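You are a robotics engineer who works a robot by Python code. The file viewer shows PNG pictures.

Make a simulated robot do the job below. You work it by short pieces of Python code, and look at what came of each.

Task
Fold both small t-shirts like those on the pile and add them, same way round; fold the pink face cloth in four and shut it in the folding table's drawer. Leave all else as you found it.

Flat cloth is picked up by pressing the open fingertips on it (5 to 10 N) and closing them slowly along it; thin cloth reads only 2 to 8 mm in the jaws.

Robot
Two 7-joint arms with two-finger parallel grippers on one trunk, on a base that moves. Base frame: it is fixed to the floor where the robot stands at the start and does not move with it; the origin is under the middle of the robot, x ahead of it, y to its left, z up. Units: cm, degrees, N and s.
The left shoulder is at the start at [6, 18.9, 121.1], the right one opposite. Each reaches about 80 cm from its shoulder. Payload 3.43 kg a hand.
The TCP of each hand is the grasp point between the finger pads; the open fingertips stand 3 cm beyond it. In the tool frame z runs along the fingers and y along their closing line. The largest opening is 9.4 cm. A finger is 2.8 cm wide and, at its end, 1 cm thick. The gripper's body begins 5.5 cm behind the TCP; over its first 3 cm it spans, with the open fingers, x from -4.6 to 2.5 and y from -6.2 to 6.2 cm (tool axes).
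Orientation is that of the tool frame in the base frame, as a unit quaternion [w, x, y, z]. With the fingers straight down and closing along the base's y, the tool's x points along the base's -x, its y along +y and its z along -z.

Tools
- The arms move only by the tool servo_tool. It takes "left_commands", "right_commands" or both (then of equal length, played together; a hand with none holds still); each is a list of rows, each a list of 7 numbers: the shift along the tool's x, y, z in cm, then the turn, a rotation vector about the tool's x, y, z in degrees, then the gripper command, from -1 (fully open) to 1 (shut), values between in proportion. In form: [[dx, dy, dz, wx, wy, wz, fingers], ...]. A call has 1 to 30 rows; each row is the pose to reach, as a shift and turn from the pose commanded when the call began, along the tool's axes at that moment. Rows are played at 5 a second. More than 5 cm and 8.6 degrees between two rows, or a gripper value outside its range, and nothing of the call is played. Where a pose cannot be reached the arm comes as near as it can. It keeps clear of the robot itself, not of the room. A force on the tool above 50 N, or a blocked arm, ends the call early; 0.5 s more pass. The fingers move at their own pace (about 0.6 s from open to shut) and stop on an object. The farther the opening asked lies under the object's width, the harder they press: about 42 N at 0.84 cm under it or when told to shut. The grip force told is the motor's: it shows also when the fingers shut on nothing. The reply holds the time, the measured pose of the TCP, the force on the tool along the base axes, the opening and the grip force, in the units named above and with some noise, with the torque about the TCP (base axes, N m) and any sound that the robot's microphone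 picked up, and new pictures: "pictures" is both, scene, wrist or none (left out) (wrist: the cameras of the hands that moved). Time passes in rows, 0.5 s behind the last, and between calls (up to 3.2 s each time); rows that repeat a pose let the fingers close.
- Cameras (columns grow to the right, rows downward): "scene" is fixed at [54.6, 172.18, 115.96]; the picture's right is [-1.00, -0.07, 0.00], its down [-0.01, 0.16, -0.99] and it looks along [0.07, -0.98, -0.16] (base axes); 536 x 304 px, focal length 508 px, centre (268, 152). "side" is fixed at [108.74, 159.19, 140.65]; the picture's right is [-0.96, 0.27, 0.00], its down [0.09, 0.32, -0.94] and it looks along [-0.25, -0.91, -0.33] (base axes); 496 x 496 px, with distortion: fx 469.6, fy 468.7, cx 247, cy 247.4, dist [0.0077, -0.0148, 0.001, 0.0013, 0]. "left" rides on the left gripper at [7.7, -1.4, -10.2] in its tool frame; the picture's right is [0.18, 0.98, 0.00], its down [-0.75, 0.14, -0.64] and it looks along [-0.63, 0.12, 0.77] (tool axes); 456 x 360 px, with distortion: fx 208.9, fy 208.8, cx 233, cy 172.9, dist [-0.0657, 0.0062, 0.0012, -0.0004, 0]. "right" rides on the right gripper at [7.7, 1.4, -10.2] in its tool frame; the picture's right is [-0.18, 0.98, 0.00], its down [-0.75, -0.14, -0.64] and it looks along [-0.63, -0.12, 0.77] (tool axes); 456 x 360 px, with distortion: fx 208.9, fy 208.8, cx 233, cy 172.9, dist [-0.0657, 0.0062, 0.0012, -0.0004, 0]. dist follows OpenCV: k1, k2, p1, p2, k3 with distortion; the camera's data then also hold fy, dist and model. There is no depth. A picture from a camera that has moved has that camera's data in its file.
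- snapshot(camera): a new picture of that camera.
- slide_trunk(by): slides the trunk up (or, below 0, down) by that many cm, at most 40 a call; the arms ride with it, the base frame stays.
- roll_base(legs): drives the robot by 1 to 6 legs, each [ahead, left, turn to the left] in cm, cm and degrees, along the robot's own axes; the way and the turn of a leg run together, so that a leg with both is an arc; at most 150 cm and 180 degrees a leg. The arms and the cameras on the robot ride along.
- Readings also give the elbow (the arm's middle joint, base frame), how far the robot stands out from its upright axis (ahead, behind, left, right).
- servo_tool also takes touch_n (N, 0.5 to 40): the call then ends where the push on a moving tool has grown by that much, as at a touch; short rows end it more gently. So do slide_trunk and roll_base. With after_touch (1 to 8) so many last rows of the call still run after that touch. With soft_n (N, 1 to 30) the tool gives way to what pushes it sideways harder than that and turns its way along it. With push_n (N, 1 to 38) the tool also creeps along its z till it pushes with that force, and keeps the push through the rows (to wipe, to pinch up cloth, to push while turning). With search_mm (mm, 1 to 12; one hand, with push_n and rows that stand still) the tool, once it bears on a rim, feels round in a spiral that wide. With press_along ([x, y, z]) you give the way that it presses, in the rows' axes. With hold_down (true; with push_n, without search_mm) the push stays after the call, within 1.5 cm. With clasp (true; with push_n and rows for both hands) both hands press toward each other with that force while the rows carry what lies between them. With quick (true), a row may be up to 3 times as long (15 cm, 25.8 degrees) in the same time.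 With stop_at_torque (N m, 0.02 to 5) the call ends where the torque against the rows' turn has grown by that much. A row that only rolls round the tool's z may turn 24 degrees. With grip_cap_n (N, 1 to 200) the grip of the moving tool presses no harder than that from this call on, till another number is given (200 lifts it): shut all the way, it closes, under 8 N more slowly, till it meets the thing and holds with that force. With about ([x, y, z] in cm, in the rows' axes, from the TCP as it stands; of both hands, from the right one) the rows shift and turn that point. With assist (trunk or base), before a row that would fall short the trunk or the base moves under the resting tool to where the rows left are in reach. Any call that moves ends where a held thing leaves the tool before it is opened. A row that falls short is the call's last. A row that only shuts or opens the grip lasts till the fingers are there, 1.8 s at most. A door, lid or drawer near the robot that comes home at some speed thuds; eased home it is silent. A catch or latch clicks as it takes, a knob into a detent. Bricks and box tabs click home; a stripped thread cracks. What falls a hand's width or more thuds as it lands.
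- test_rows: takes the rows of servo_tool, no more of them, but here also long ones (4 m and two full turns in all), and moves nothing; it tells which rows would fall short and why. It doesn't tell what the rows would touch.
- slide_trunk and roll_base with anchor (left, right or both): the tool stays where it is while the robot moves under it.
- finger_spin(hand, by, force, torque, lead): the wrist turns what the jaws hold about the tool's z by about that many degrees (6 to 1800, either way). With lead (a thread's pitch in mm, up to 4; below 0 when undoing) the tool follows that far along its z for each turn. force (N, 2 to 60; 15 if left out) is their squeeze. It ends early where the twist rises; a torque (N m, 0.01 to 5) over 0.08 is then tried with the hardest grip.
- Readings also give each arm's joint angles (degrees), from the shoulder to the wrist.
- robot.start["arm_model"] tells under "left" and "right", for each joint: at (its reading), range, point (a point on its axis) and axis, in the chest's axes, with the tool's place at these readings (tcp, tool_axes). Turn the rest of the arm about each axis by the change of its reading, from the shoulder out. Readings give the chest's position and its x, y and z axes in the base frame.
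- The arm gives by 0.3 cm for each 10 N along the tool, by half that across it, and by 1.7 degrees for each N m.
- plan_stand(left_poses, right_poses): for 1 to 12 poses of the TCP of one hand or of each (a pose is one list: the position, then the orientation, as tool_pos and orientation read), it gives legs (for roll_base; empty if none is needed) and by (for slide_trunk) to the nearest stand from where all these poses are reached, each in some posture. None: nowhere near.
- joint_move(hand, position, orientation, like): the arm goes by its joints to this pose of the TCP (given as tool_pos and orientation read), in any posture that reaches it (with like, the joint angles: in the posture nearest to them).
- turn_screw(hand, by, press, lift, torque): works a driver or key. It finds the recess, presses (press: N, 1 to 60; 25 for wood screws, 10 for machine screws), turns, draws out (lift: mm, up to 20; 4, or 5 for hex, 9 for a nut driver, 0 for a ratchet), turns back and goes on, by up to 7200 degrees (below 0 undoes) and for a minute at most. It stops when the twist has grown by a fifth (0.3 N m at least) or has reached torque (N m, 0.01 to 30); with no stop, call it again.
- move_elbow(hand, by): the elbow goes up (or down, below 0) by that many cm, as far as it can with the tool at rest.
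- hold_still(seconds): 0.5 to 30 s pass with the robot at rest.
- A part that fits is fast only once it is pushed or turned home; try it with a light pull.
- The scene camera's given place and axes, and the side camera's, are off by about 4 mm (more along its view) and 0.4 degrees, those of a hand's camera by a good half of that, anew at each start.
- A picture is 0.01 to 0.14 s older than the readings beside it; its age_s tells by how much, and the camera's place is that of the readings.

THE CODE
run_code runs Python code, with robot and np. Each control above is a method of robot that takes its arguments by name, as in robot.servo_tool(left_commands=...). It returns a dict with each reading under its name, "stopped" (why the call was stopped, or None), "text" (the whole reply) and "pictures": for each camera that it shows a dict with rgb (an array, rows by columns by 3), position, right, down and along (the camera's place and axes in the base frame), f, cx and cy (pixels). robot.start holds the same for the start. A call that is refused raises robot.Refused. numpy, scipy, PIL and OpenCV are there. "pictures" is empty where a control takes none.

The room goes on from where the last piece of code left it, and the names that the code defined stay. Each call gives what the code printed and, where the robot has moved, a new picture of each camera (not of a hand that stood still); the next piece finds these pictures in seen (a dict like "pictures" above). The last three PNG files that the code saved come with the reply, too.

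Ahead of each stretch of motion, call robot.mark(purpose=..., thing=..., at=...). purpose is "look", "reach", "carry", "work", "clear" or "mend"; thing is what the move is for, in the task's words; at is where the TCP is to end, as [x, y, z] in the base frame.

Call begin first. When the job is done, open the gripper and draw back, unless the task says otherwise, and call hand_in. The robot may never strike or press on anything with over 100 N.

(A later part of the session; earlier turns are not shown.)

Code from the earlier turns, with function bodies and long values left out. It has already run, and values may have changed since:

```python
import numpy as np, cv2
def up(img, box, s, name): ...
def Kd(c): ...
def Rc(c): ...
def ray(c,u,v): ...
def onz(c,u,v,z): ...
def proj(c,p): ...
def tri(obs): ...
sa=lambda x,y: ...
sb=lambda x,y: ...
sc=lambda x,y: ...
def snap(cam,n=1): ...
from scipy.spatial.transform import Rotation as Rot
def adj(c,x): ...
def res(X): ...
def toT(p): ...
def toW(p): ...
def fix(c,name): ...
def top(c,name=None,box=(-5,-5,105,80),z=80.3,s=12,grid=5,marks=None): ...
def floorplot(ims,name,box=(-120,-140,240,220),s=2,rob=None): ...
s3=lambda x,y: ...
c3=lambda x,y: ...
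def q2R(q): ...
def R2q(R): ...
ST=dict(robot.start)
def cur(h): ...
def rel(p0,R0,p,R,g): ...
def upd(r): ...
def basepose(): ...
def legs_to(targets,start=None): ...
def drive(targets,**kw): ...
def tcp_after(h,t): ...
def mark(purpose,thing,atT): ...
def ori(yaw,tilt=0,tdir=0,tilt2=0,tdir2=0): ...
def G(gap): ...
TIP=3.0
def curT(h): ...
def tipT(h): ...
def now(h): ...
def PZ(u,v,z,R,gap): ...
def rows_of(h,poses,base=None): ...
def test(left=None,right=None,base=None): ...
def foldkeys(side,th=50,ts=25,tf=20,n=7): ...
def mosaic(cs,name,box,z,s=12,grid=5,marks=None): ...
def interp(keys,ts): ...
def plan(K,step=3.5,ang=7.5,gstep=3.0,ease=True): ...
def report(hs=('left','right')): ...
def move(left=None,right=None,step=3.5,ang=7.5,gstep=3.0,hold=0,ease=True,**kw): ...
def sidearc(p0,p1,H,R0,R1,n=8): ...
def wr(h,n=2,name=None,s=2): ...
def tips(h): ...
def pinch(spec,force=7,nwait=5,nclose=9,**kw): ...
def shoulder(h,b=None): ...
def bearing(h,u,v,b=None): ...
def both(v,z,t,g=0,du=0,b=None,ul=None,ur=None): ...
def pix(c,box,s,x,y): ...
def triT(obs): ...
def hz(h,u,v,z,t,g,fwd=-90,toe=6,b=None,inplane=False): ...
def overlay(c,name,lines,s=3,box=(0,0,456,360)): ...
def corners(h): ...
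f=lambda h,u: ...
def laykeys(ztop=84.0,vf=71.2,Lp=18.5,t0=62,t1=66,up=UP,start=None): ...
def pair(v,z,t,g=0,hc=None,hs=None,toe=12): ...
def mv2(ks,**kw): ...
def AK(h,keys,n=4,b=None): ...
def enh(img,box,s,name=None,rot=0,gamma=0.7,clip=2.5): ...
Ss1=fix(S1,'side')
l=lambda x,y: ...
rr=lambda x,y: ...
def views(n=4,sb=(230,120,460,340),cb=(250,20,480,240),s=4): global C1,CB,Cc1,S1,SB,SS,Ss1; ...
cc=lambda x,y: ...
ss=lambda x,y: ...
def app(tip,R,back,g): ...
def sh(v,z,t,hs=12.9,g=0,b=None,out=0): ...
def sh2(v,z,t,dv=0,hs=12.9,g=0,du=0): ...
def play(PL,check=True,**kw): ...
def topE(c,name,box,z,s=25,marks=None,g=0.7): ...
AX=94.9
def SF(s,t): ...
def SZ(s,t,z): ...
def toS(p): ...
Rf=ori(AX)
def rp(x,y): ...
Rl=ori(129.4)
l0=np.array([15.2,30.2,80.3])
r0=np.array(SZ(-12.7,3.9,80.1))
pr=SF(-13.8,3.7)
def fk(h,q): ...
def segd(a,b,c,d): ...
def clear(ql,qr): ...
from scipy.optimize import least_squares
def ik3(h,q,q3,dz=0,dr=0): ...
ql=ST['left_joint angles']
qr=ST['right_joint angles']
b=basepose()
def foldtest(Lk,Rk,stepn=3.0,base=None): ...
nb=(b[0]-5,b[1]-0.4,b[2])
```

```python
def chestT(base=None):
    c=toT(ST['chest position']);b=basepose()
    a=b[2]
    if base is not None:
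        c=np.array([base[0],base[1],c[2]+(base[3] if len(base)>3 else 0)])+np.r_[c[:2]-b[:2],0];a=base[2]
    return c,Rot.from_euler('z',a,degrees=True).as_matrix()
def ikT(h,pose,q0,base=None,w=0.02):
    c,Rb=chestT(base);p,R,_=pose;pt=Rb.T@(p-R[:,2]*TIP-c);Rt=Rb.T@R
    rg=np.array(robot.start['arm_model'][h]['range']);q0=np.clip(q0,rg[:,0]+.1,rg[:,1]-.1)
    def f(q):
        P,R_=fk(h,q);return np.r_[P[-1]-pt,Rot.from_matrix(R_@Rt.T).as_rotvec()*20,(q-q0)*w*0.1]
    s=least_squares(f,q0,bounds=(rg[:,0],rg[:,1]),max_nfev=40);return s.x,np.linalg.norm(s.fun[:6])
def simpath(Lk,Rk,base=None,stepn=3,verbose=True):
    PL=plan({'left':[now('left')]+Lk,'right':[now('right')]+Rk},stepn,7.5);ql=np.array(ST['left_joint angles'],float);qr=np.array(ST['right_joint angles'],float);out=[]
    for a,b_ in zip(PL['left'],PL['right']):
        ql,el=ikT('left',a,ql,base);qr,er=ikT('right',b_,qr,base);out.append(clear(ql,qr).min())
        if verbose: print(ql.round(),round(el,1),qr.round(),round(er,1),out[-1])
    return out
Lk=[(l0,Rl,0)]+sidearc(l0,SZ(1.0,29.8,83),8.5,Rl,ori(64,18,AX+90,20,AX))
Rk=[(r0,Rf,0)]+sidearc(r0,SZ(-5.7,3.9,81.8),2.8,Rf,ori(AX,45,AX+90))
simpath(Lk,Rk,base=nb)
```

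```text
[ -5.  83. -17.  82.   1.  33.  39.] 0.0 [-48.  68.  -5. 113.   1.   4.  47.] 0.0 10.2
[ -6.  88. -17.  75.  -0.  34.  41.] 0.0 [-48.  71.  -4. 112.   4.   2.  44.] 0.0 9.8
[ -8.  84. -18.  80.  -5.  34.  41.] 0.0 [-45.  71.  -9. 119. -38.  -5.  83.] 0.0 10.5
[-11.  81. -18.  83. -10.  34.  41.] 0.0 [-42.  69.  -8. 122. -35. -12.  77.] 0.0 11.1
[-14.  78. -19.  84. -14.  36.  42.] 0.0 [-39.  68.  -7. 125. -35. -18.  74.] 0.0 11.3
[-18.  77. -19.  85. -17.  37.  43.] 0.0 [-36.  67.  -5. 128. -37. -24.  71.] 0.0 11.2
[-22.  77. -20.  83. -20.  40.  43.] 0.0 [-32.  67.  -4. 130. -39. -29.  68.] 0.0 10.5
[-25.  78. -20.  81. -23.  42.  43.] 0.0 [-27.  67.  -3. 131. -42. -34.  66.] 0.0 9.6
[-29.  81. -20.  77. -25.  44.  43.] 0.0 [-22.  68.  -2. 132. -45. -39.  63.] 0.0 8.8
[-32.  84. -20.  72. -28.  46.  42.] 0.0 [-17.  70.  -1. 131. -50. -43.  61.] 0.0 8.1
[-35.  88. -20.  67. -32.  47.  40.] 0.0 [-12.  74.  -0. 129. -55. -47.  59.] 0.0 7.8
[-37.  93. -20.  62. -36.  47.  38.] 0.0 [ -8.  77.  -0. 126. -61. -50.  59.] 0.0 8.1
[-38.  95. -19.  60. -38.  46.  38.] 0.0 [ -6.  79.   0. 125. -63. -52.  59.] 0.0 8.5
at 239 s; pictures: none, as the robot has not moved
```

```python
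mark('mend','arms too near each other; right elbow back',tipT('right')[0]+[0,0,3])
r=upd(robot.move_elbow(hand='right',by=-4));print(r['stopped']);report()
print(clear(ST['left_joint angles'],ST['right_joint angles']).min())
Lk=[(l0,Rl,0)]+sidearc(l0,SZ(1.0,29.8,83),8.5,Rl,ori(64,25,AX+90,22,AX))
simpath(Lk,Rk)
```

```text
None
  left tip [14.   29.   84.18] dir [ 0.01 -0.   -1.  ] gap 3.04 grip 0.0 F [0.1 0.1 0. ] q [2, 77, -12, 84, 1, 32, 32]
  right tip [22.85  4.99 82.7 ] dir [-0. -0. -1.] gap 2.94 grip 0.0 F [-0.2 -0.3  0. ] q [-54, 35, 66, 50, 0, 28, 53]
13.5
[  1.  81. -13.  80.   0.  32.  33.] 0.0 [-53.  37.  66.  49.   0.  27.  53.] 0.0 13.5
[ -0.  86. -13.  75.  -0.  33.  35.] 0.0 [-53.  39.  67.  48.   0.  25.  52.] 0.0 13.3
[ -3.  81. -13.  79.  -7.  33.  37.] 0.0 [-51.  34.  72.  50.   9.  21.  42.] 0.0 14.3
[ -6.  77. -13.  83. -13.  33.  39.] 0.0 [-48.  27.  80.  49.  19.  18.  30.] 0.0 15.5
[ -9.  75. -14.  85. -18.  34.  42.] 0.0 [-46.  20.  90.  45.  30.  18.  18.] 0.0 16.8
[-13.  73. -14.  85. -22.  36.  44.] 0.0 [-43.  15.  95.  45.  44.  18.   2.] 0.0 17.5
[-18.  73. -14.  85. -26.  38.  46.] 0.0 [-40.  13.  95.  51.  64.  18. -21.] 0.0 17.2
[-22.  74. -15.  83. -29.  41.  47.] 0.0 [-36.  12.  95.  55.  81.  20. -42.] 0.0 16.8
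[-26.  76. -15.  80. -33.  43.  47.] 0.0 [-32.  12.  95.  58.  92.  24. -57.] 0.0 16.2
[-30.  80. -15.  76. -36.  45.  47.] 0.0 [-28.  14.  95.  59.  99.  30. -68.] 0.0 15.0
[-33.  84. -15.  71. -40.  47.  47.] 0.0 [-23.  18.  95.  58. 101.  35. -76.] 0.0 13.6
[-35.  89. -15.  67. -45.  47.  46.] 0.0 [-19.  24.  95.  55. 102.  41. -81.] 0.0 12.6
[-36.  91. -14.  65. -47.  47.  46.] 0.0 [-17.  27.  95.  53. 102.  44. -82.] 0.0 12.3
at 241 s; pictures: scene, side
```

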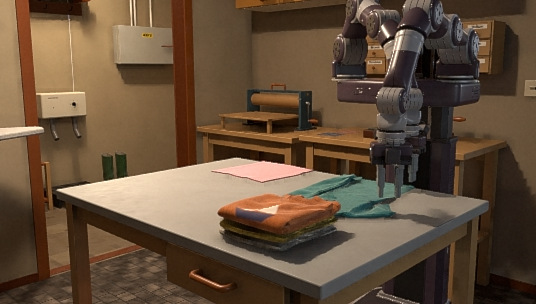

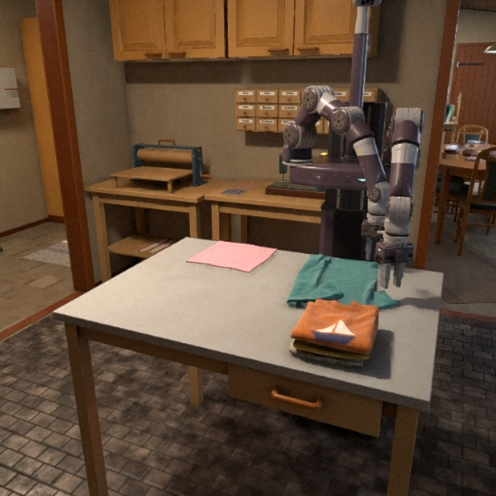

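```python
L1=wr('left',3)
for p in ((254,60),(240,130),(238,155)): print(np.round(toT(onz(L1,p[0],p[1],80.4)),1))
mark('reach','teal t-shirt, left sleeve and hem corner',[14.3,29.8,83])
move(left=[PZ(14.3,29.8,82.5,Rl,3.0),PZ(14.3,29.8,80.9,Rl,3.0)],
     right=[PZ(pr[0],pr[1],81.8,Rf,3.0),PZ(pr[0],pr[1],80.7,Rf,3.0)],step=2.5)
pinch({'left':([14.3,29.8,80.7],39,1),'right':([pr[0],pr[1],80.5],5,1)},force=6,nwait=4,nclose=7)
R1=wr('right',3,'c.png',2);L1=wr('left',3,'a.png',2)
```

```text
[16.4 25.  80.4]
[12.5 29.5 80.4]
[10.5 31.4 80.4]
["left joints allow a turn about the tool's z of: [200.0, -140.0]", "right joints allow a turn about the tool's z of: [110.0, -220.0]", 'stops so far: 2']
  left tip [14.27 29.79 80.96] dir [-0.  0. -1.] gap 3.04 grip 0.1 F [-0.1  0.1  0. ] q [1, 83, -12, 78, 0, 31, 34]
  right tip [22.75  4.81 80.82] dir [-0. -0. -1.] gap 2.94 grip 0.1 F [-0.2 -0.2  0.1] q [-54, 39, 65, 48, 0, 27, 54]
["left joints allow a turn about the tool's z of: [200.0, -130.0]", "right joints allow a turn about the tool's z of: [120.0, -220.0]", 'stops so far: 2']
  left tip [15.28 30.68 80.31] dir [-0.  0. -1.] gap 0.45 grip 8.7 F [-1.5 -0.3  4.8] q [0, 86, -12, 73, 0, 34, 35]
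  right tip [23.98  4.83 79.97] dir [ 0.  0. -1.] gap 0.48 grip 11.2 F [-1.7 -0.3  5.7] q [-53, 39, 67, 49, 0, 25, 54]
at 245 s; pictures: scene, right, left, side, c.png, a.png
```

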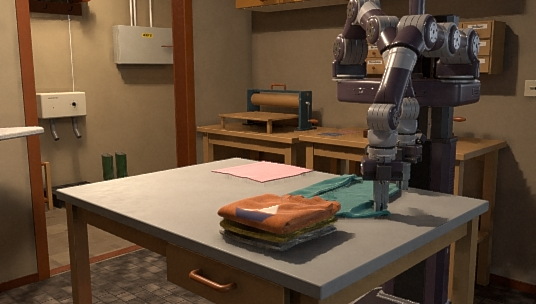

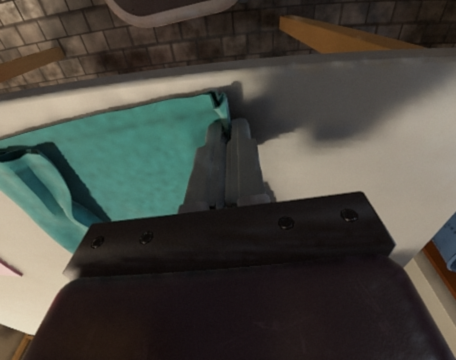

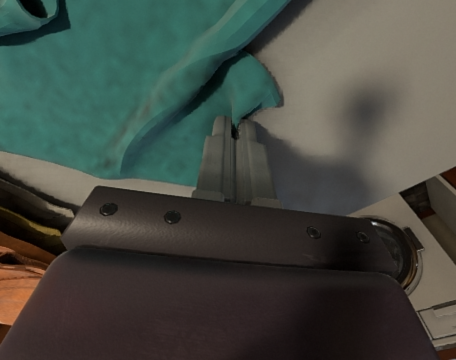

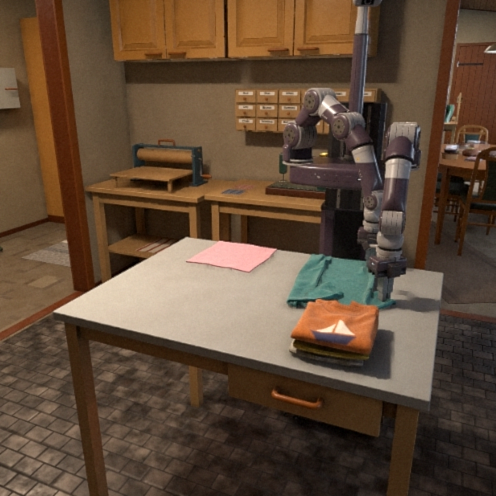

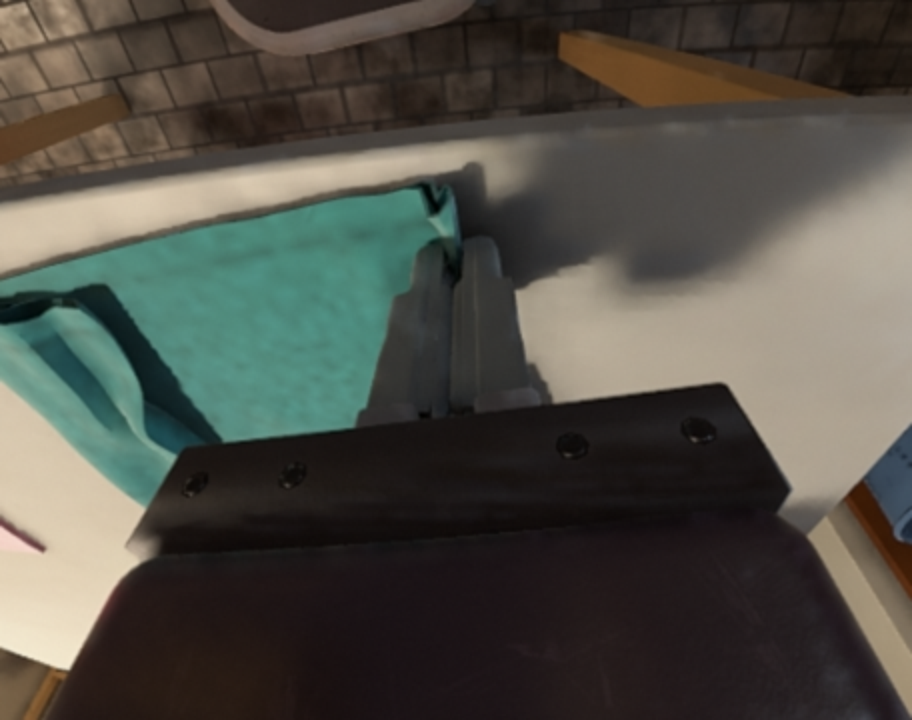

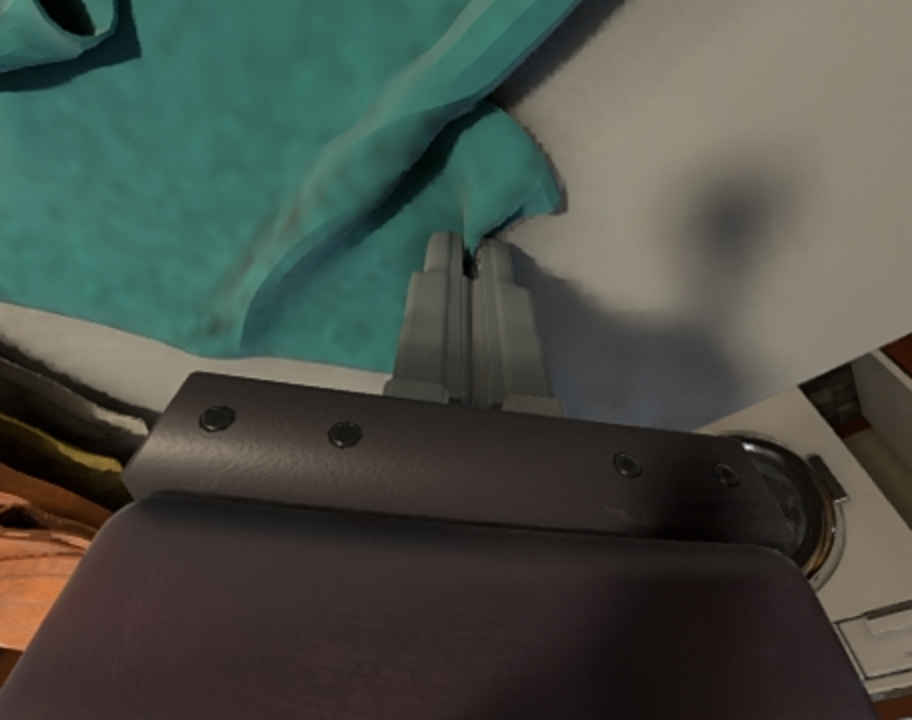

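```python
l0=now('left')[0];r0=now('right')[0];print(toS(l0[:2]),toS(r0[:2]))
Rl1=ori(64,23,AX+90,21,AX);Rr1=ori(AX,45,AX+90)
l1=np.array(SZ(0.8,30.2,83.2));r1=np.array(SZ(-5.8,3.9,81.7))
mark('work','teal t-shirt, fold left side over',l1)
move(left=sidearc(l0,l1,9.0,Rl,Rl1),right=sidearc(r0,r1,2.8,Rf,Rr1),step=2.2)
R1=wr('right',3);L1=wr('left',3,'c.png',2)
views()
mosaic([Ss1,L1,R1],'a.png',(15,-3,50,50),81,s=11,grid=5,marks=[SF(s,t) for t in (0,10,20,30,40) for s in (-8.8,8.8)])
```

```text
[-19.0615229   30.22355875] [-12.59922103   3.71734805]
["left joints allow a turn about the tool's z of: [210.0, -120.0]", "right joints allow a turn about the tool's z of: [130.0, -90.0]", 'stops so far: 2']
  left tip [35.06 32.34 82.92] dir [-0.42  0.3  -0.86] gap 0.42 grip 8.1 F [0.5 0.2 0. ] q [-35, 88, -12, 66, -47, 45, 45]
  right tip [30.79  5.69 81.47] dir [-0.7  -0.07 -0.71] gap 0.45 grip 9.5 F [-0.2 -0.  -0.1] q [-18, 28, 92, 55, 102, 44, -83]
at 250 s; pictures: scene, right, left, side, c.png, b.png, a.png
```

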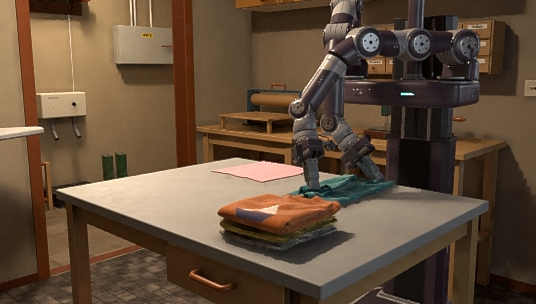

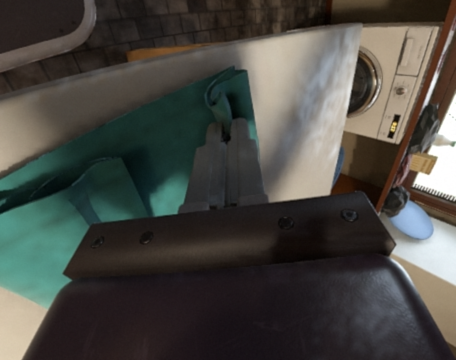

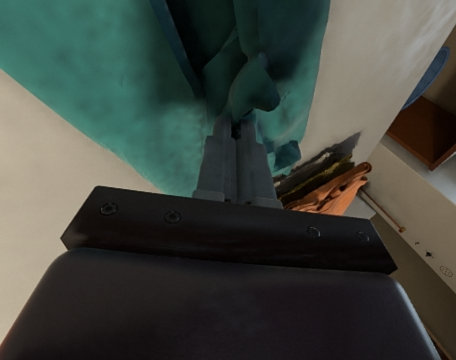

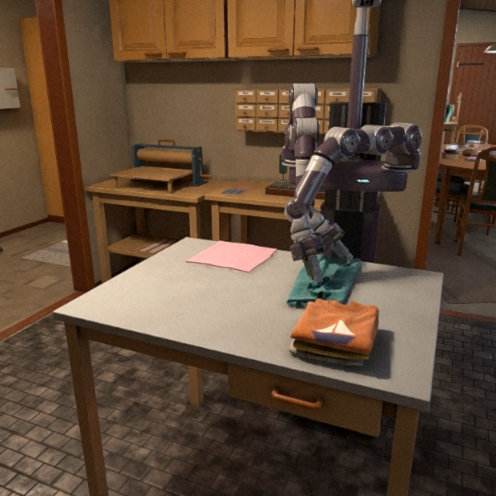

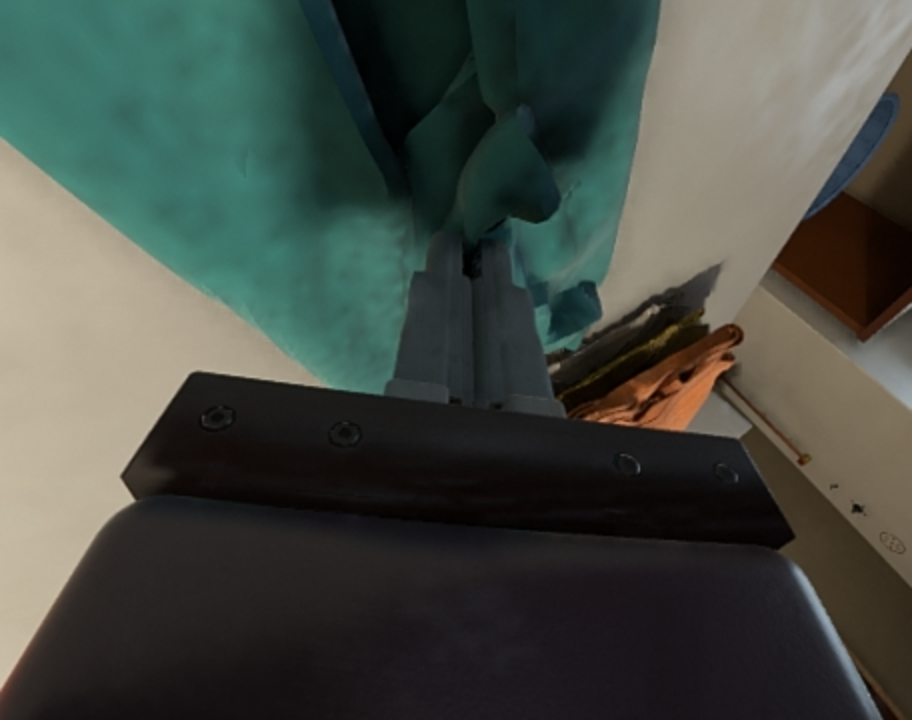

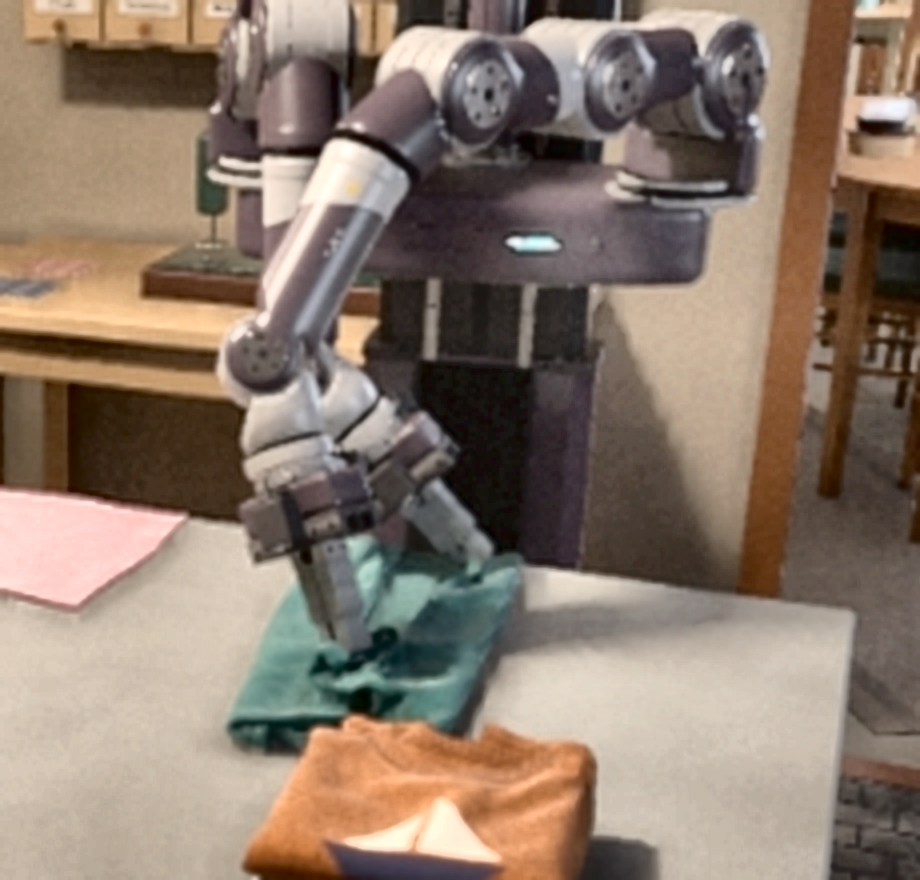

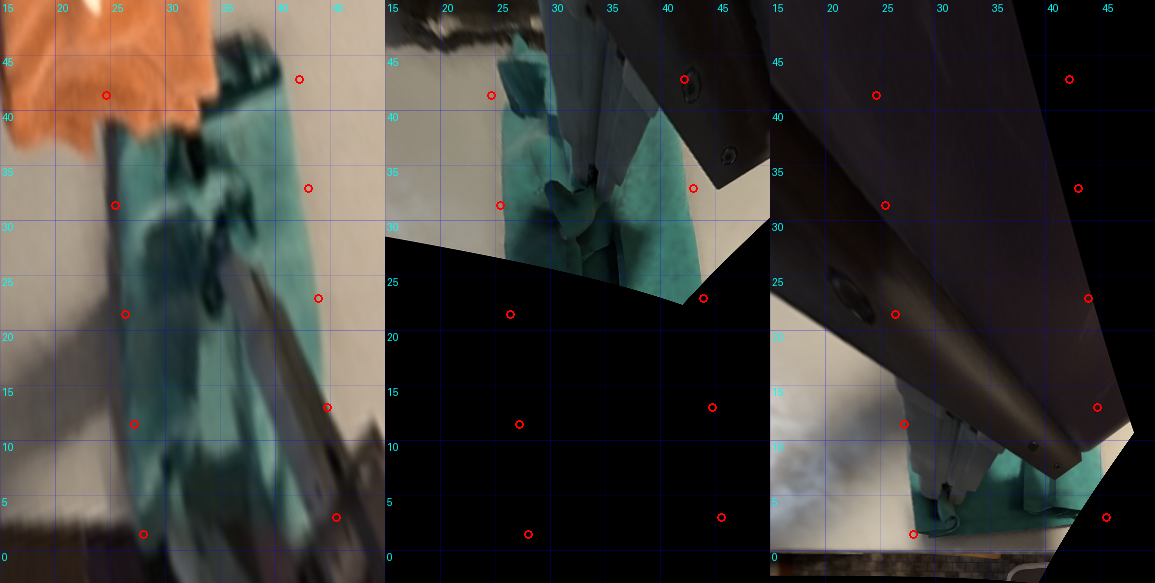

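```python
mark('clear','teal t-shirt, left flap',SZ(5,30,88))
Lk=[PZ(*SZ(0.8,30.2,83.2),ori(66,18,AX+90,18,AX),2.6),PZ(*SZ(2.5,29.8,82.5),ori(70,8,AX+90,12,AX),2.6),PZ(*SZ(5.0,29.2,82.4),ori(72,2,AX+90,8,AX),2.6),PZ(*SZ(5.5,29.3,85.5),ori(70,0,AX+90,6,AX),3.0),PZ(*SZ(1,30,90),ori(62),3.8)]
Rk=[PZ(*SZ(-5.6,3.9,82.2),ori(AX,34,AX+90),2.4),PZ(*SZ(-4.2,3.9,81.4),ori(AX,14,AX+90),2.4),PZ(*SZ(-1.0,3.9,81.1),ori(AX,4,AX+90),2.4),PZ(*SZ(0,4.5,83.5),ori(AX,0),4),PZ(*SZ(0.3,5.5,86),ori(AX),9.2)]
o=simpath(Lk,Rk,verbose=False);print(o)
move(left=Lk,right=Rk,step=2.3,gstep=2.0)
R1=wr('right',3,'c.png',2);L1=wr('left',3)
views()
mosaic([Ss1,L1,R1],'a.png',(15,-3,50,50),81,s=11,grid=5,marks=[SF(s,t) for t in (0,10,20,30,40) for s in (-8.8,8.8)])
```

```text
[np.float64(12.7), np.float64(12.3), np.float64(11.5), np.float64(10.2), np.float64(8.5), np.float64(7.0), np.float64(6.0), np.float64(6.7), np.float64(8.0), np.float64(8.6)]
NOT RUN: left hand would fall short: row 7 (row 7: the arm would meet the other arm; short by 1.0 cm and 2.0 degrees; another posture of the arm reaches the last pose; with assist the robot looks for a place from which the rows are in reach)
right hand would fall short: row 6 (row 6: the arm would meet the other arm; short by 0.6 cm and 3.0 degrees; no clear posture reaches the last pose from here; it does with the base 7.1 cm ahead and 7.1 to the left; it does with the tool turned by [8.0, 12.0, 0.0] degrees about the base axes; with assist the robot looks for a place from which the rows are in reach)
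Traceback (most recent call last):
  File "code102", line 5, in <module>
    move(left=Lk,right=Rk,step=2.3,gstep=2.0)
    ~~~~^^^^^^^^^^^^^^^^^^^^^^^^^^^^^^^^^^^^^
  File "code12", line 42, in move
    return play(PL,**kw)
  File "code68", line 5, in play
    if r is None: raise RuntimeError('path not run')
                  ^^^^^^^^^^^^^^^^^^^^^^^^^^^^^^^^^^
RuntimeError: path not run
at 250 s; pictures: scene, side
```

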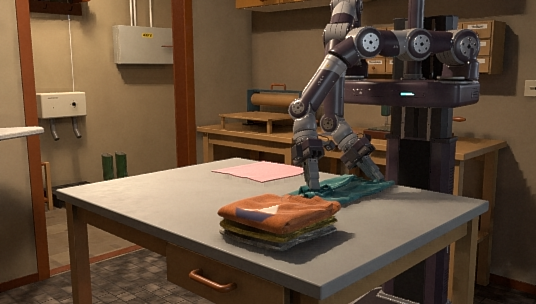

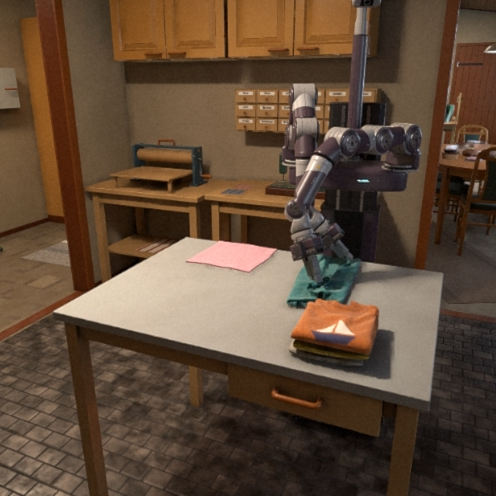

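```python
pR=now('right')
Lk=[PZ(*SZ(0.8,30.2,83.2),ori(66,18,AX+90,18,AX),2.6),PZ(*SZ(2.5,29.8,82.5),ori(70,8,AX+90,12,AX),2.6),PZ(*SZ(5.0,29.2,82.4),ori(72,0,AX+90,8,AX),2.6),PZ(*SZ(5.0,29.3,85.5),ori(70,-4,AX+90,6,AX),3.0),
    PZ(*SZ(-2,30,89),ori(62,-4,AX+90),3.8),PZ(*SZ(-8,30.5,90),ori(52,-4,AX+90),4.2),PZ(*SZ(-11,30.5,90),ori(45,-3,AX+90),4.4),PZ(*SZ(-12,30.5,90),ori(40),4.4),PZ(*SZ(-12,30.5,90),ori(35),4.4)]
Rk=[pR,pR,pR,PZ(*SZ(-5.7,3.9,82.0),ori(AX,43,AX+90),1.0),
    PZ(*SZ(-5.6,3.9,82.2),ori(AX,34,AX+90),2.4),PZ(*SZ(-4.2,3.9,81.4),ori(AX,14,AX+90),2.4),PZ(*SZ(-1.0,3.9,81.1),ori(AX,4,AX+90),2.4),PZ(*SZ(0,4.5,83.5),ori(AX,0),4),PZ(*SZ(0.3,5.5,85),ori(AX),9.2)]
o=simpath(Lk,Rk,verbose=False);print(np.round(o,1))
move(left=Lk,right=Rk,step=2.8,gstep=2.2)
R1=wr('right',3,'c.png',2);L1=wr('left',3)
views()
mosaic([Ss1,L1,R1],'a.png',(15,-3,50,50),81,s=11,grid=5,marks=[SF(s,t) for t in (0,10,20,30,40) for s in (-8.8,8.8)])
```

```text
[13.8 15.5 16.8 17.4 18.9 20.3 21.4 21.8 20.9 19.7 18.6 17.9 16.3 16.2
 16.2]
["left joints allow a turn about the tool's z of: [120.0, -220.0]", "right joints allow a turn about the tool's z of: [300.0, -360.0]", 'stops so far: 2']
  left tip [22.36 31.54 90.04] dir [ 0. -0. -1.] gap 4.42 grip 0.2 F [ 0.2 -0.1  0.1] q [-8, 70, -10, 79, 0, 40, -51]
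  right tip [36.68  7.58 85.07] dir [-0.  0. -1.] gap 9.18 grip 0.0 F [-0.4 -0.2 -0.1] q [-36, 44, 25, 110, 92, 0, -57]
at 254 s; pictures: scene, right, left, side, c.png, b.png, a.png
```

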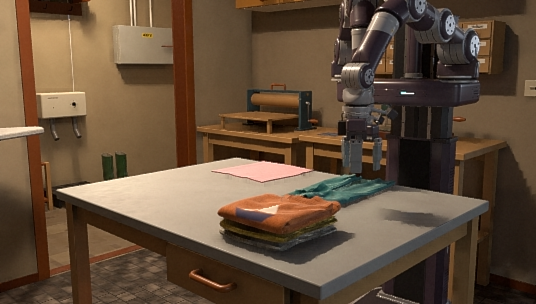

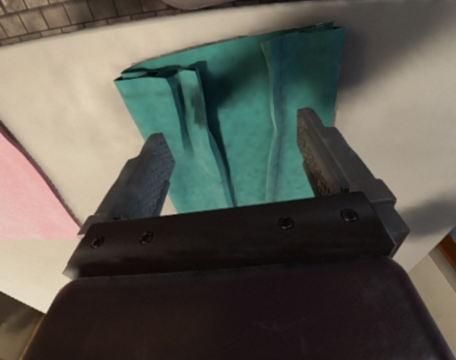

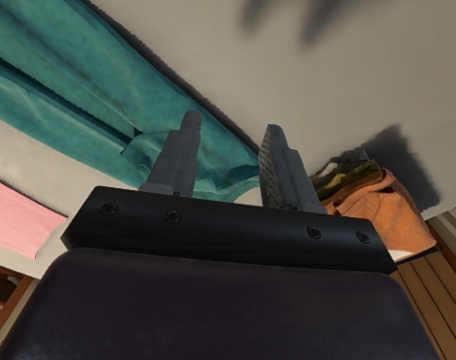

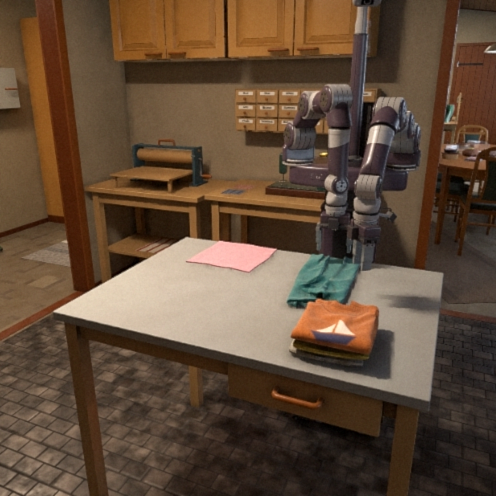

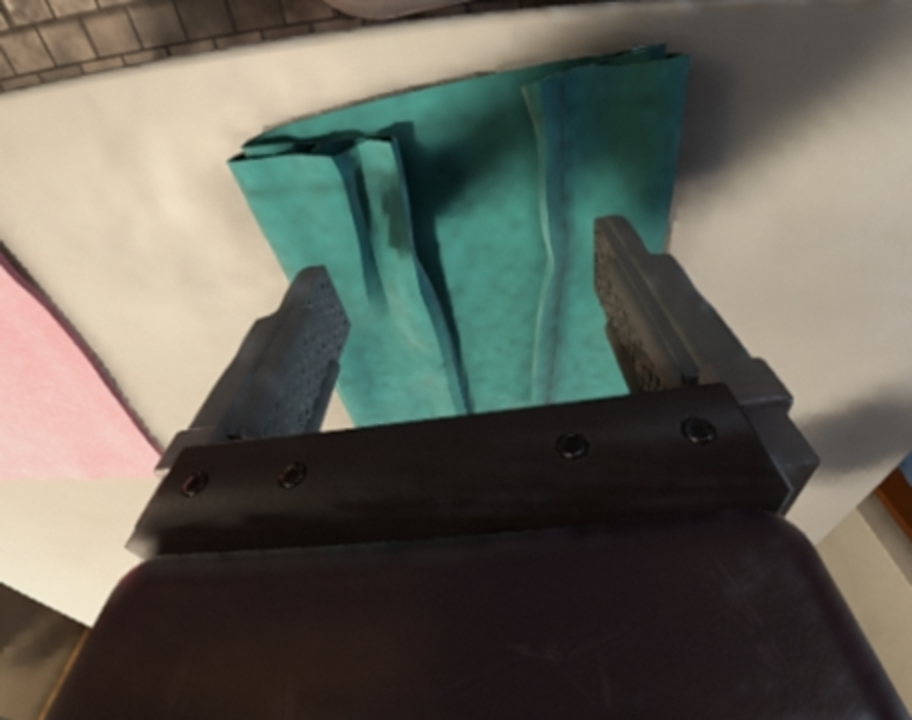

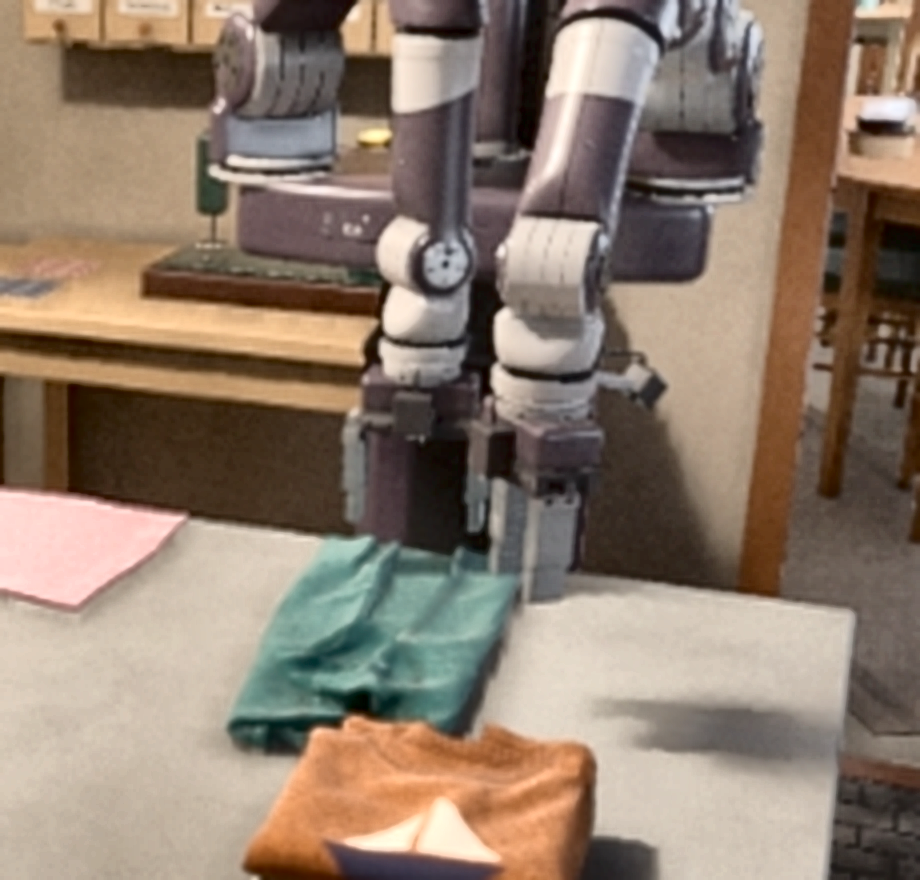

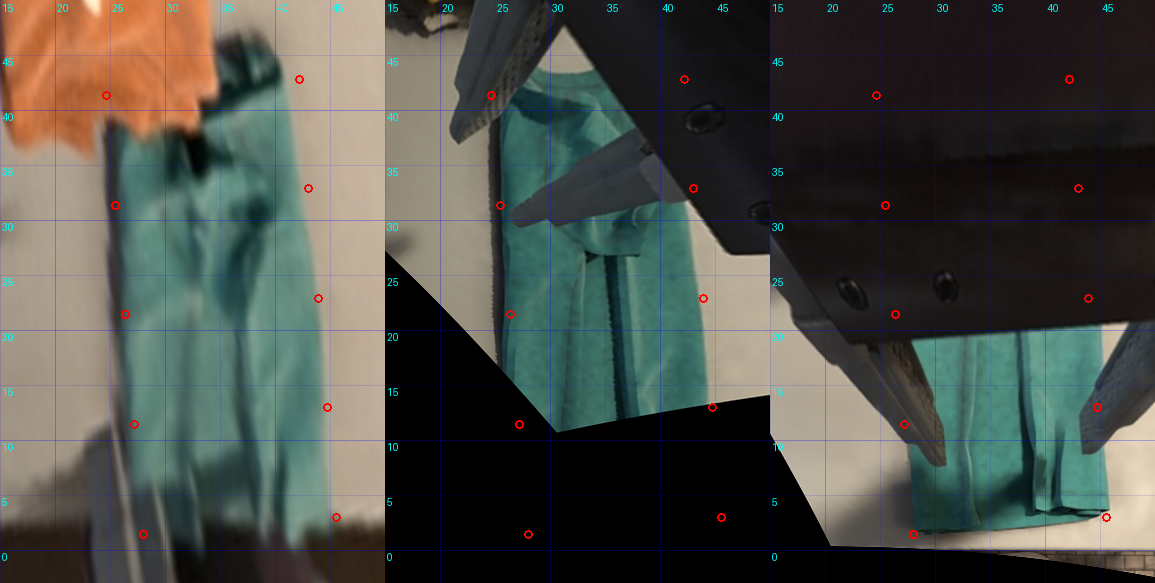

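```python
p0=np.array([*SF(0.3,6.6),81.0]);p1=p0+[-3.0,-6.3,0];print(p0,p1)
path=[PZ(*(p0*(1-a)+p1*a),ori(AX-4.9*a),9.2) for a in (0,0,0,0,0.04,0.14,0.28,0.42,0.56,0.7,0.84,0.95,1,1)]
print(test(right=path))
simpath([now('left')]*3,[PZ(*p0,Rf,9.2),PZ(*p1,ori(90),9.2),PZ(*p1,ori(90),9.2)])
```

```text
[36.5851519   8.80150403 81.        ] [33.5851519   2.50150403 81.        ]
every row is in reach
[ -8.  71. -10.  78.   0.  40. -52.] 0.0 [-35.  47.  26. 107.  92.   0. -57.] 0.0 16.6
[ -8.  71. -10.  78.   0.  40. -52.] 0.0 [-35.  51.  29. 101.  92.   0. -57.] 0.0 17.2
[ -8.  71. -10.  78.   0.  40. -52.] 0.0 [-39.  46.  38.  97.  95.   0. -54.] 0.0 16.1
[ -8.  71. -10.  78.   0.  40. -52.] 0.0 [-44.  42.  44.  94.  99.   0. -51.] 0.0 14.9
[ -8.  71. -10.  78.   0.  40. -52.] 0.0 [-47.  40.  47.  93. 100.   0. -49.] 0.0 14.3
at 254 s; pictures: scene, side
```

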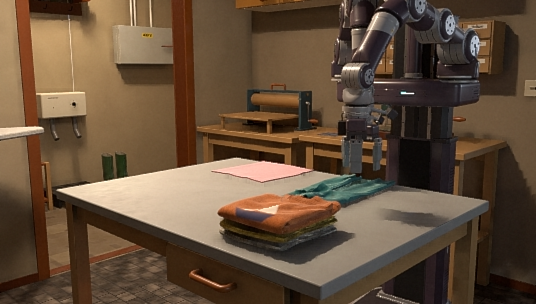

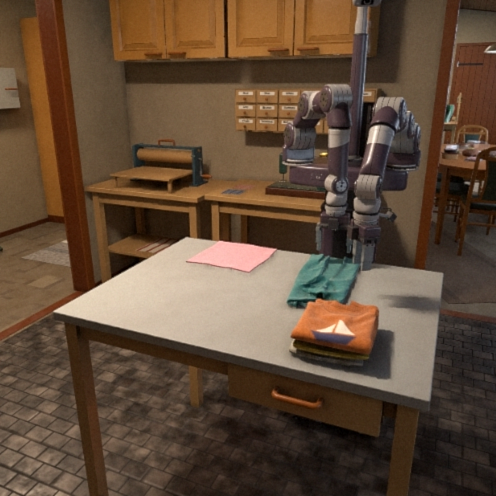

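```python
mark('work','teal t-shirt, slide the hem over the table edge',p1+[0,0,3])
move(right=[PZ(p0[0],p0[1]-0.2,83,Rf,9.2),PZ(*p0,Rf,9.2)],step=2.5)
play({'right':path},check=False,push_n=5)
pp=now('right')[0]
mark('reach','teal t-shirt, shoulders',[40,33,86])
move(right=[PZ(pp[0],pp[1],84.5,ori(92),9.2),PZ(37,9,90,ori(105),7)],step=3)
R1=wr('right',3,'c.png',2);L1=wr('left',3)
views()
mosaic([Ss1,L1,R1],'a.png',(15,-8,50,50),81,s=11,grid=5)
```

```text
["right joints allow a turn about the tool's z of: [300.0, -360.0]", 'stops so far: 2']
  right tip [36.66  8.76 80.95] dir [ 0. -0. -1.] gap 9.18 grip 0.1 F [-0.1  0.2  0.9] q [-35, 50, 30, 100, 91, 0, -57]
["right joints allow a turn about the tool's z of: [280.0, -360.0]", 'stops so far: 2']
  right tip [33.64  2.49 80.36] dir [ 0.  0. -1.] gap 9.22 grip 0.7 F [0.9 1.5 5.3] q [-47, 40, 48, 91, 99, 0, -47]
NOT RUN: right hand would fall short: row 6 (row 6: the arm can't take that pose from this posture; short by 1.5 cm and 2.0 degrees; another posture of the arm reaches the last pose; with assist the robot looks for a place from which the rows are in reach)
Traceback (most recent call last):
  File "code105", line 6, in <module>
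    move(right=[PZ(pp[0],pp[1],84.5,ori(92),9.2),PZ(37,9,90,ori(105),7)],step=3)
    ~~~~^^^^^^^^^^^^^^^^^^^^^^^^^^^^^^^^^^^^^^^^^^^^^^^^^^^^^^^^^^^^^^^^^^^^^^^^
  File "code12", line 42, in move
    return play(PL,**kw)
  File "code68", line 5, in play
    if r is None: raise RuntimeError('path not run')
                  ^^^^^^^^^^^^^^^^^^^^^^^^^^^^^^^^^^
RuntimeError: path not run
at 258 s; pictures: scene, right, side
```

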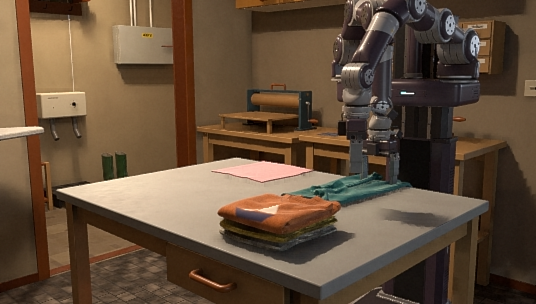

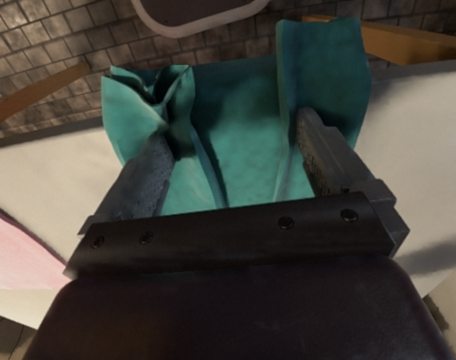

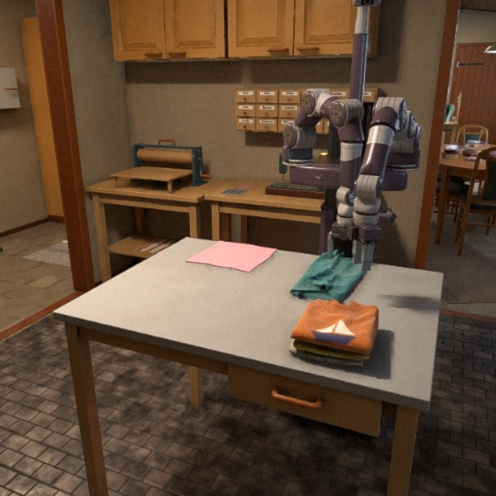

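```python
R1=wr('right',3);L1=wr('left',3,'c.png',2)
views()
mosaic([Ss1,L1,R1],'a.png',(15,-8,50,50),81,s=11,grid=5)
```

```text
at 259 s; pictures: c.png, b.png, a.png
```

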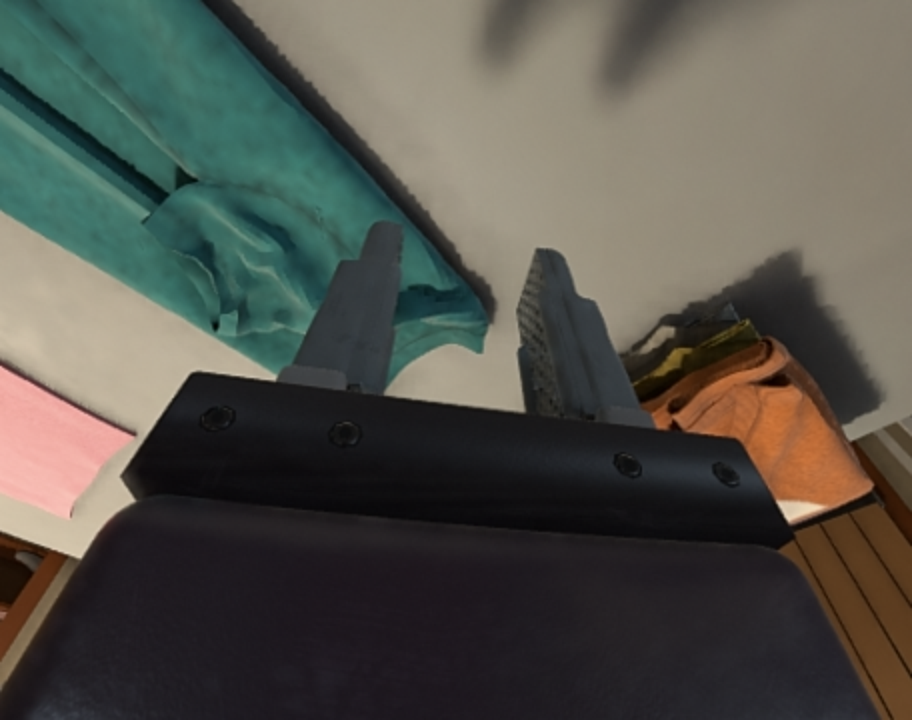

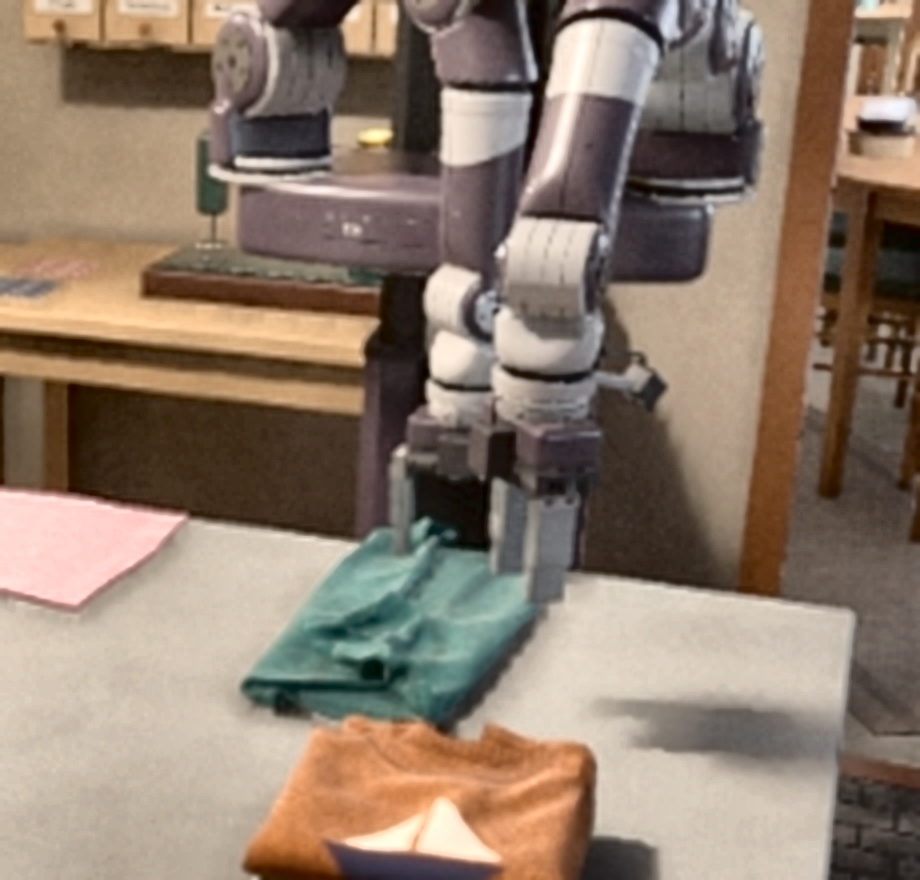

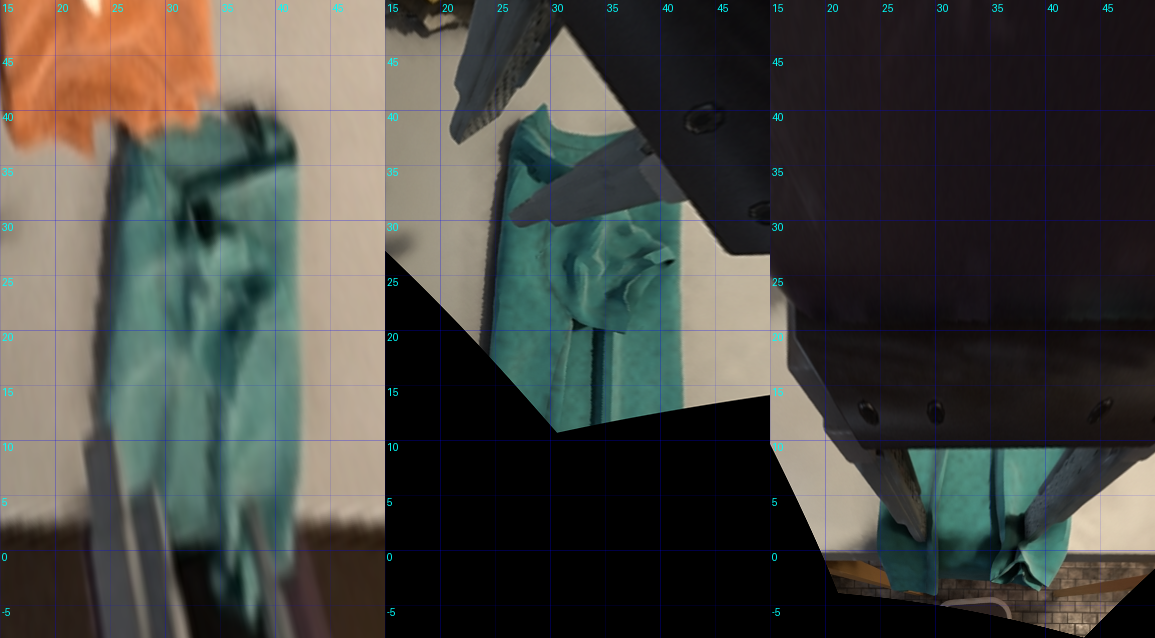

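```python
Rk=[PZ(pp[0],pp[1],83,ori(90),9.2),PZ(34.5,4.5,86.5,ori(95,6,215),9.0),PZ(37,11,89,ori(112,8,185),7.5),PZ(39.5,20,89.5,ori(140,6,160),6),PZ(40.6,30,88,ori(168,2,140),4.6),PZ(40.6,35.0,86,ori(180),4.4)]
pL=now('left')
Lk=[pL,PZ(22.6,31.8,89.8,ori(32),4.4),PZ(23.6,32.5,89.3,ori(25),4.4),PZ(25,33.5,88.5,ori(15),4.4),PZ(26.8,34.5,87.3,ori(5),4.4),PZ(27.8,35.2,86,ori(0),4.4)]
simpath(Lk,Rk,stepn=4)
print(foldtest([pL]+Lk,[now('right')]+Rk,stepn=4))
```

```text
[ -8.  71. -10.  78.   0.  40. -51.] 0.0 [-47.  40.  43.  97.  99.   0. -47.] 0.0 14.0
[ -8.  72. -10.  78.   0.  41. -53.] 0.0 [-41.  38.  35. 106.  92.   4. -50.] 0.0 15.3
[ -9.  73. -10.  76.   0.  41. -56.] 0.0 [-35.  38.  29. 110.  84.   6. -54.] 0.0 16.9
[ -9.  73. -10.  75.   0.  42. -58.] 0.0 [-30.  38.  26. 111.  77.   7. -58.] 0.0 18.3
[-10.  74. -11.  74.   0.  43. -61.] 0.0 [-26.  40.  21. 113.  69.   8. -61.] 0.0 19.5
[-10.  75. -11.  73.   0.  43. -63.] 0.0 [-24.  46.  11. 115.  55.   8. -56.] 0.0 19.5
[-10.  76. -11.  71.   0.  44. -65.] 0.0 [-22.  50.   5. 115.  39.   9. -50.] 0.0 19.7
[-11.  77. -11.  70.   0.  44. -67.] 0.0 [-20.  52.   2. 113.  28.  11. -47.] 0.0 19.8
[-11.  78. -11.  69.   0.  45. -69.] 0.0 [-18.  54.   0. 109.  19.  13. -47.] 0.0 19.5
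[-12.  79. -12.  67.   0.  46. -71.] 0.0 [-17.  58.  -2. 103.  12.  18. -48.] 0.0 18.1
[-12.  80. -12.  66.   0.  46. -73.] 0.0 [-16.  61.  -4.  97.   7.  23. -51.] 0.0 16.7
[-12.  81. -12.  64.   0.  47. -75.] 0.0 [-15.  65.  -5.  91.   4.  27. -56.] 0.0 15.4
[-13.  83. -12.  62.   0.  48. -77.] 0.0 [-14.  70.  -7.  83.   2.  33. -62.] 0.0 14.3
[-13.  85. -13.  58.   0.  49. -80.] 0.0 [-13.  78. -10.  71.   1.  41. -69.] 0.0 13.2
[-14.  87. -13.  56.   0.  50. -81.] 0.0 [-13.  82. -11.  64.   0.  45. -72.] 0.0 12.8
every row is in reach
at 259 s; pictures: scene, side
```

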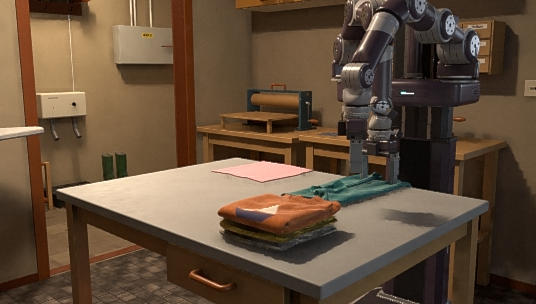

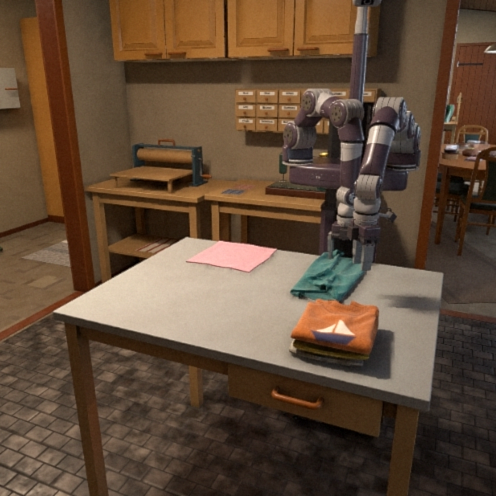

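```python
mark('reach','teal t-shirt, shoulder corners',[40.6,35,89])
move(left=Lk,right=Rk,step=4)
R1=wr('right',3,'c.png',2);L1=wr('left',3,'b.png',2)
S1=snap('side',4);Ss1=fix(S1,'side')
mosaic([Ss1,L1,R1],'a.png',(20,20,48,46),81,s=16,grid=2)
```

```text
["left joints allow a turn about the tool's z of: [90.0, -250.0]", "right joints allow a turn about the tool's z of: [240.0, -100.0]", 'stops so far: 2']
  left tip [27.84 35.16 85.99] dir [-0.   -0.01 -1.  ] gap 4.42 grip 0.1 F [ 0.1 -0.   0. ] q [-14, 85, -12, 57, 0, 50, -81]
  right tip [40.8  34.9  85.97] dir [-0.01  0.   -1.  ] gap 4.58 grip 0.0 F [-0.3  0.1  0.1] q [-13, 81, -10, 66, 0, 44, -72]
at 262 s; pictures: scene, right, left, side, c.png, b.png, a.png
```

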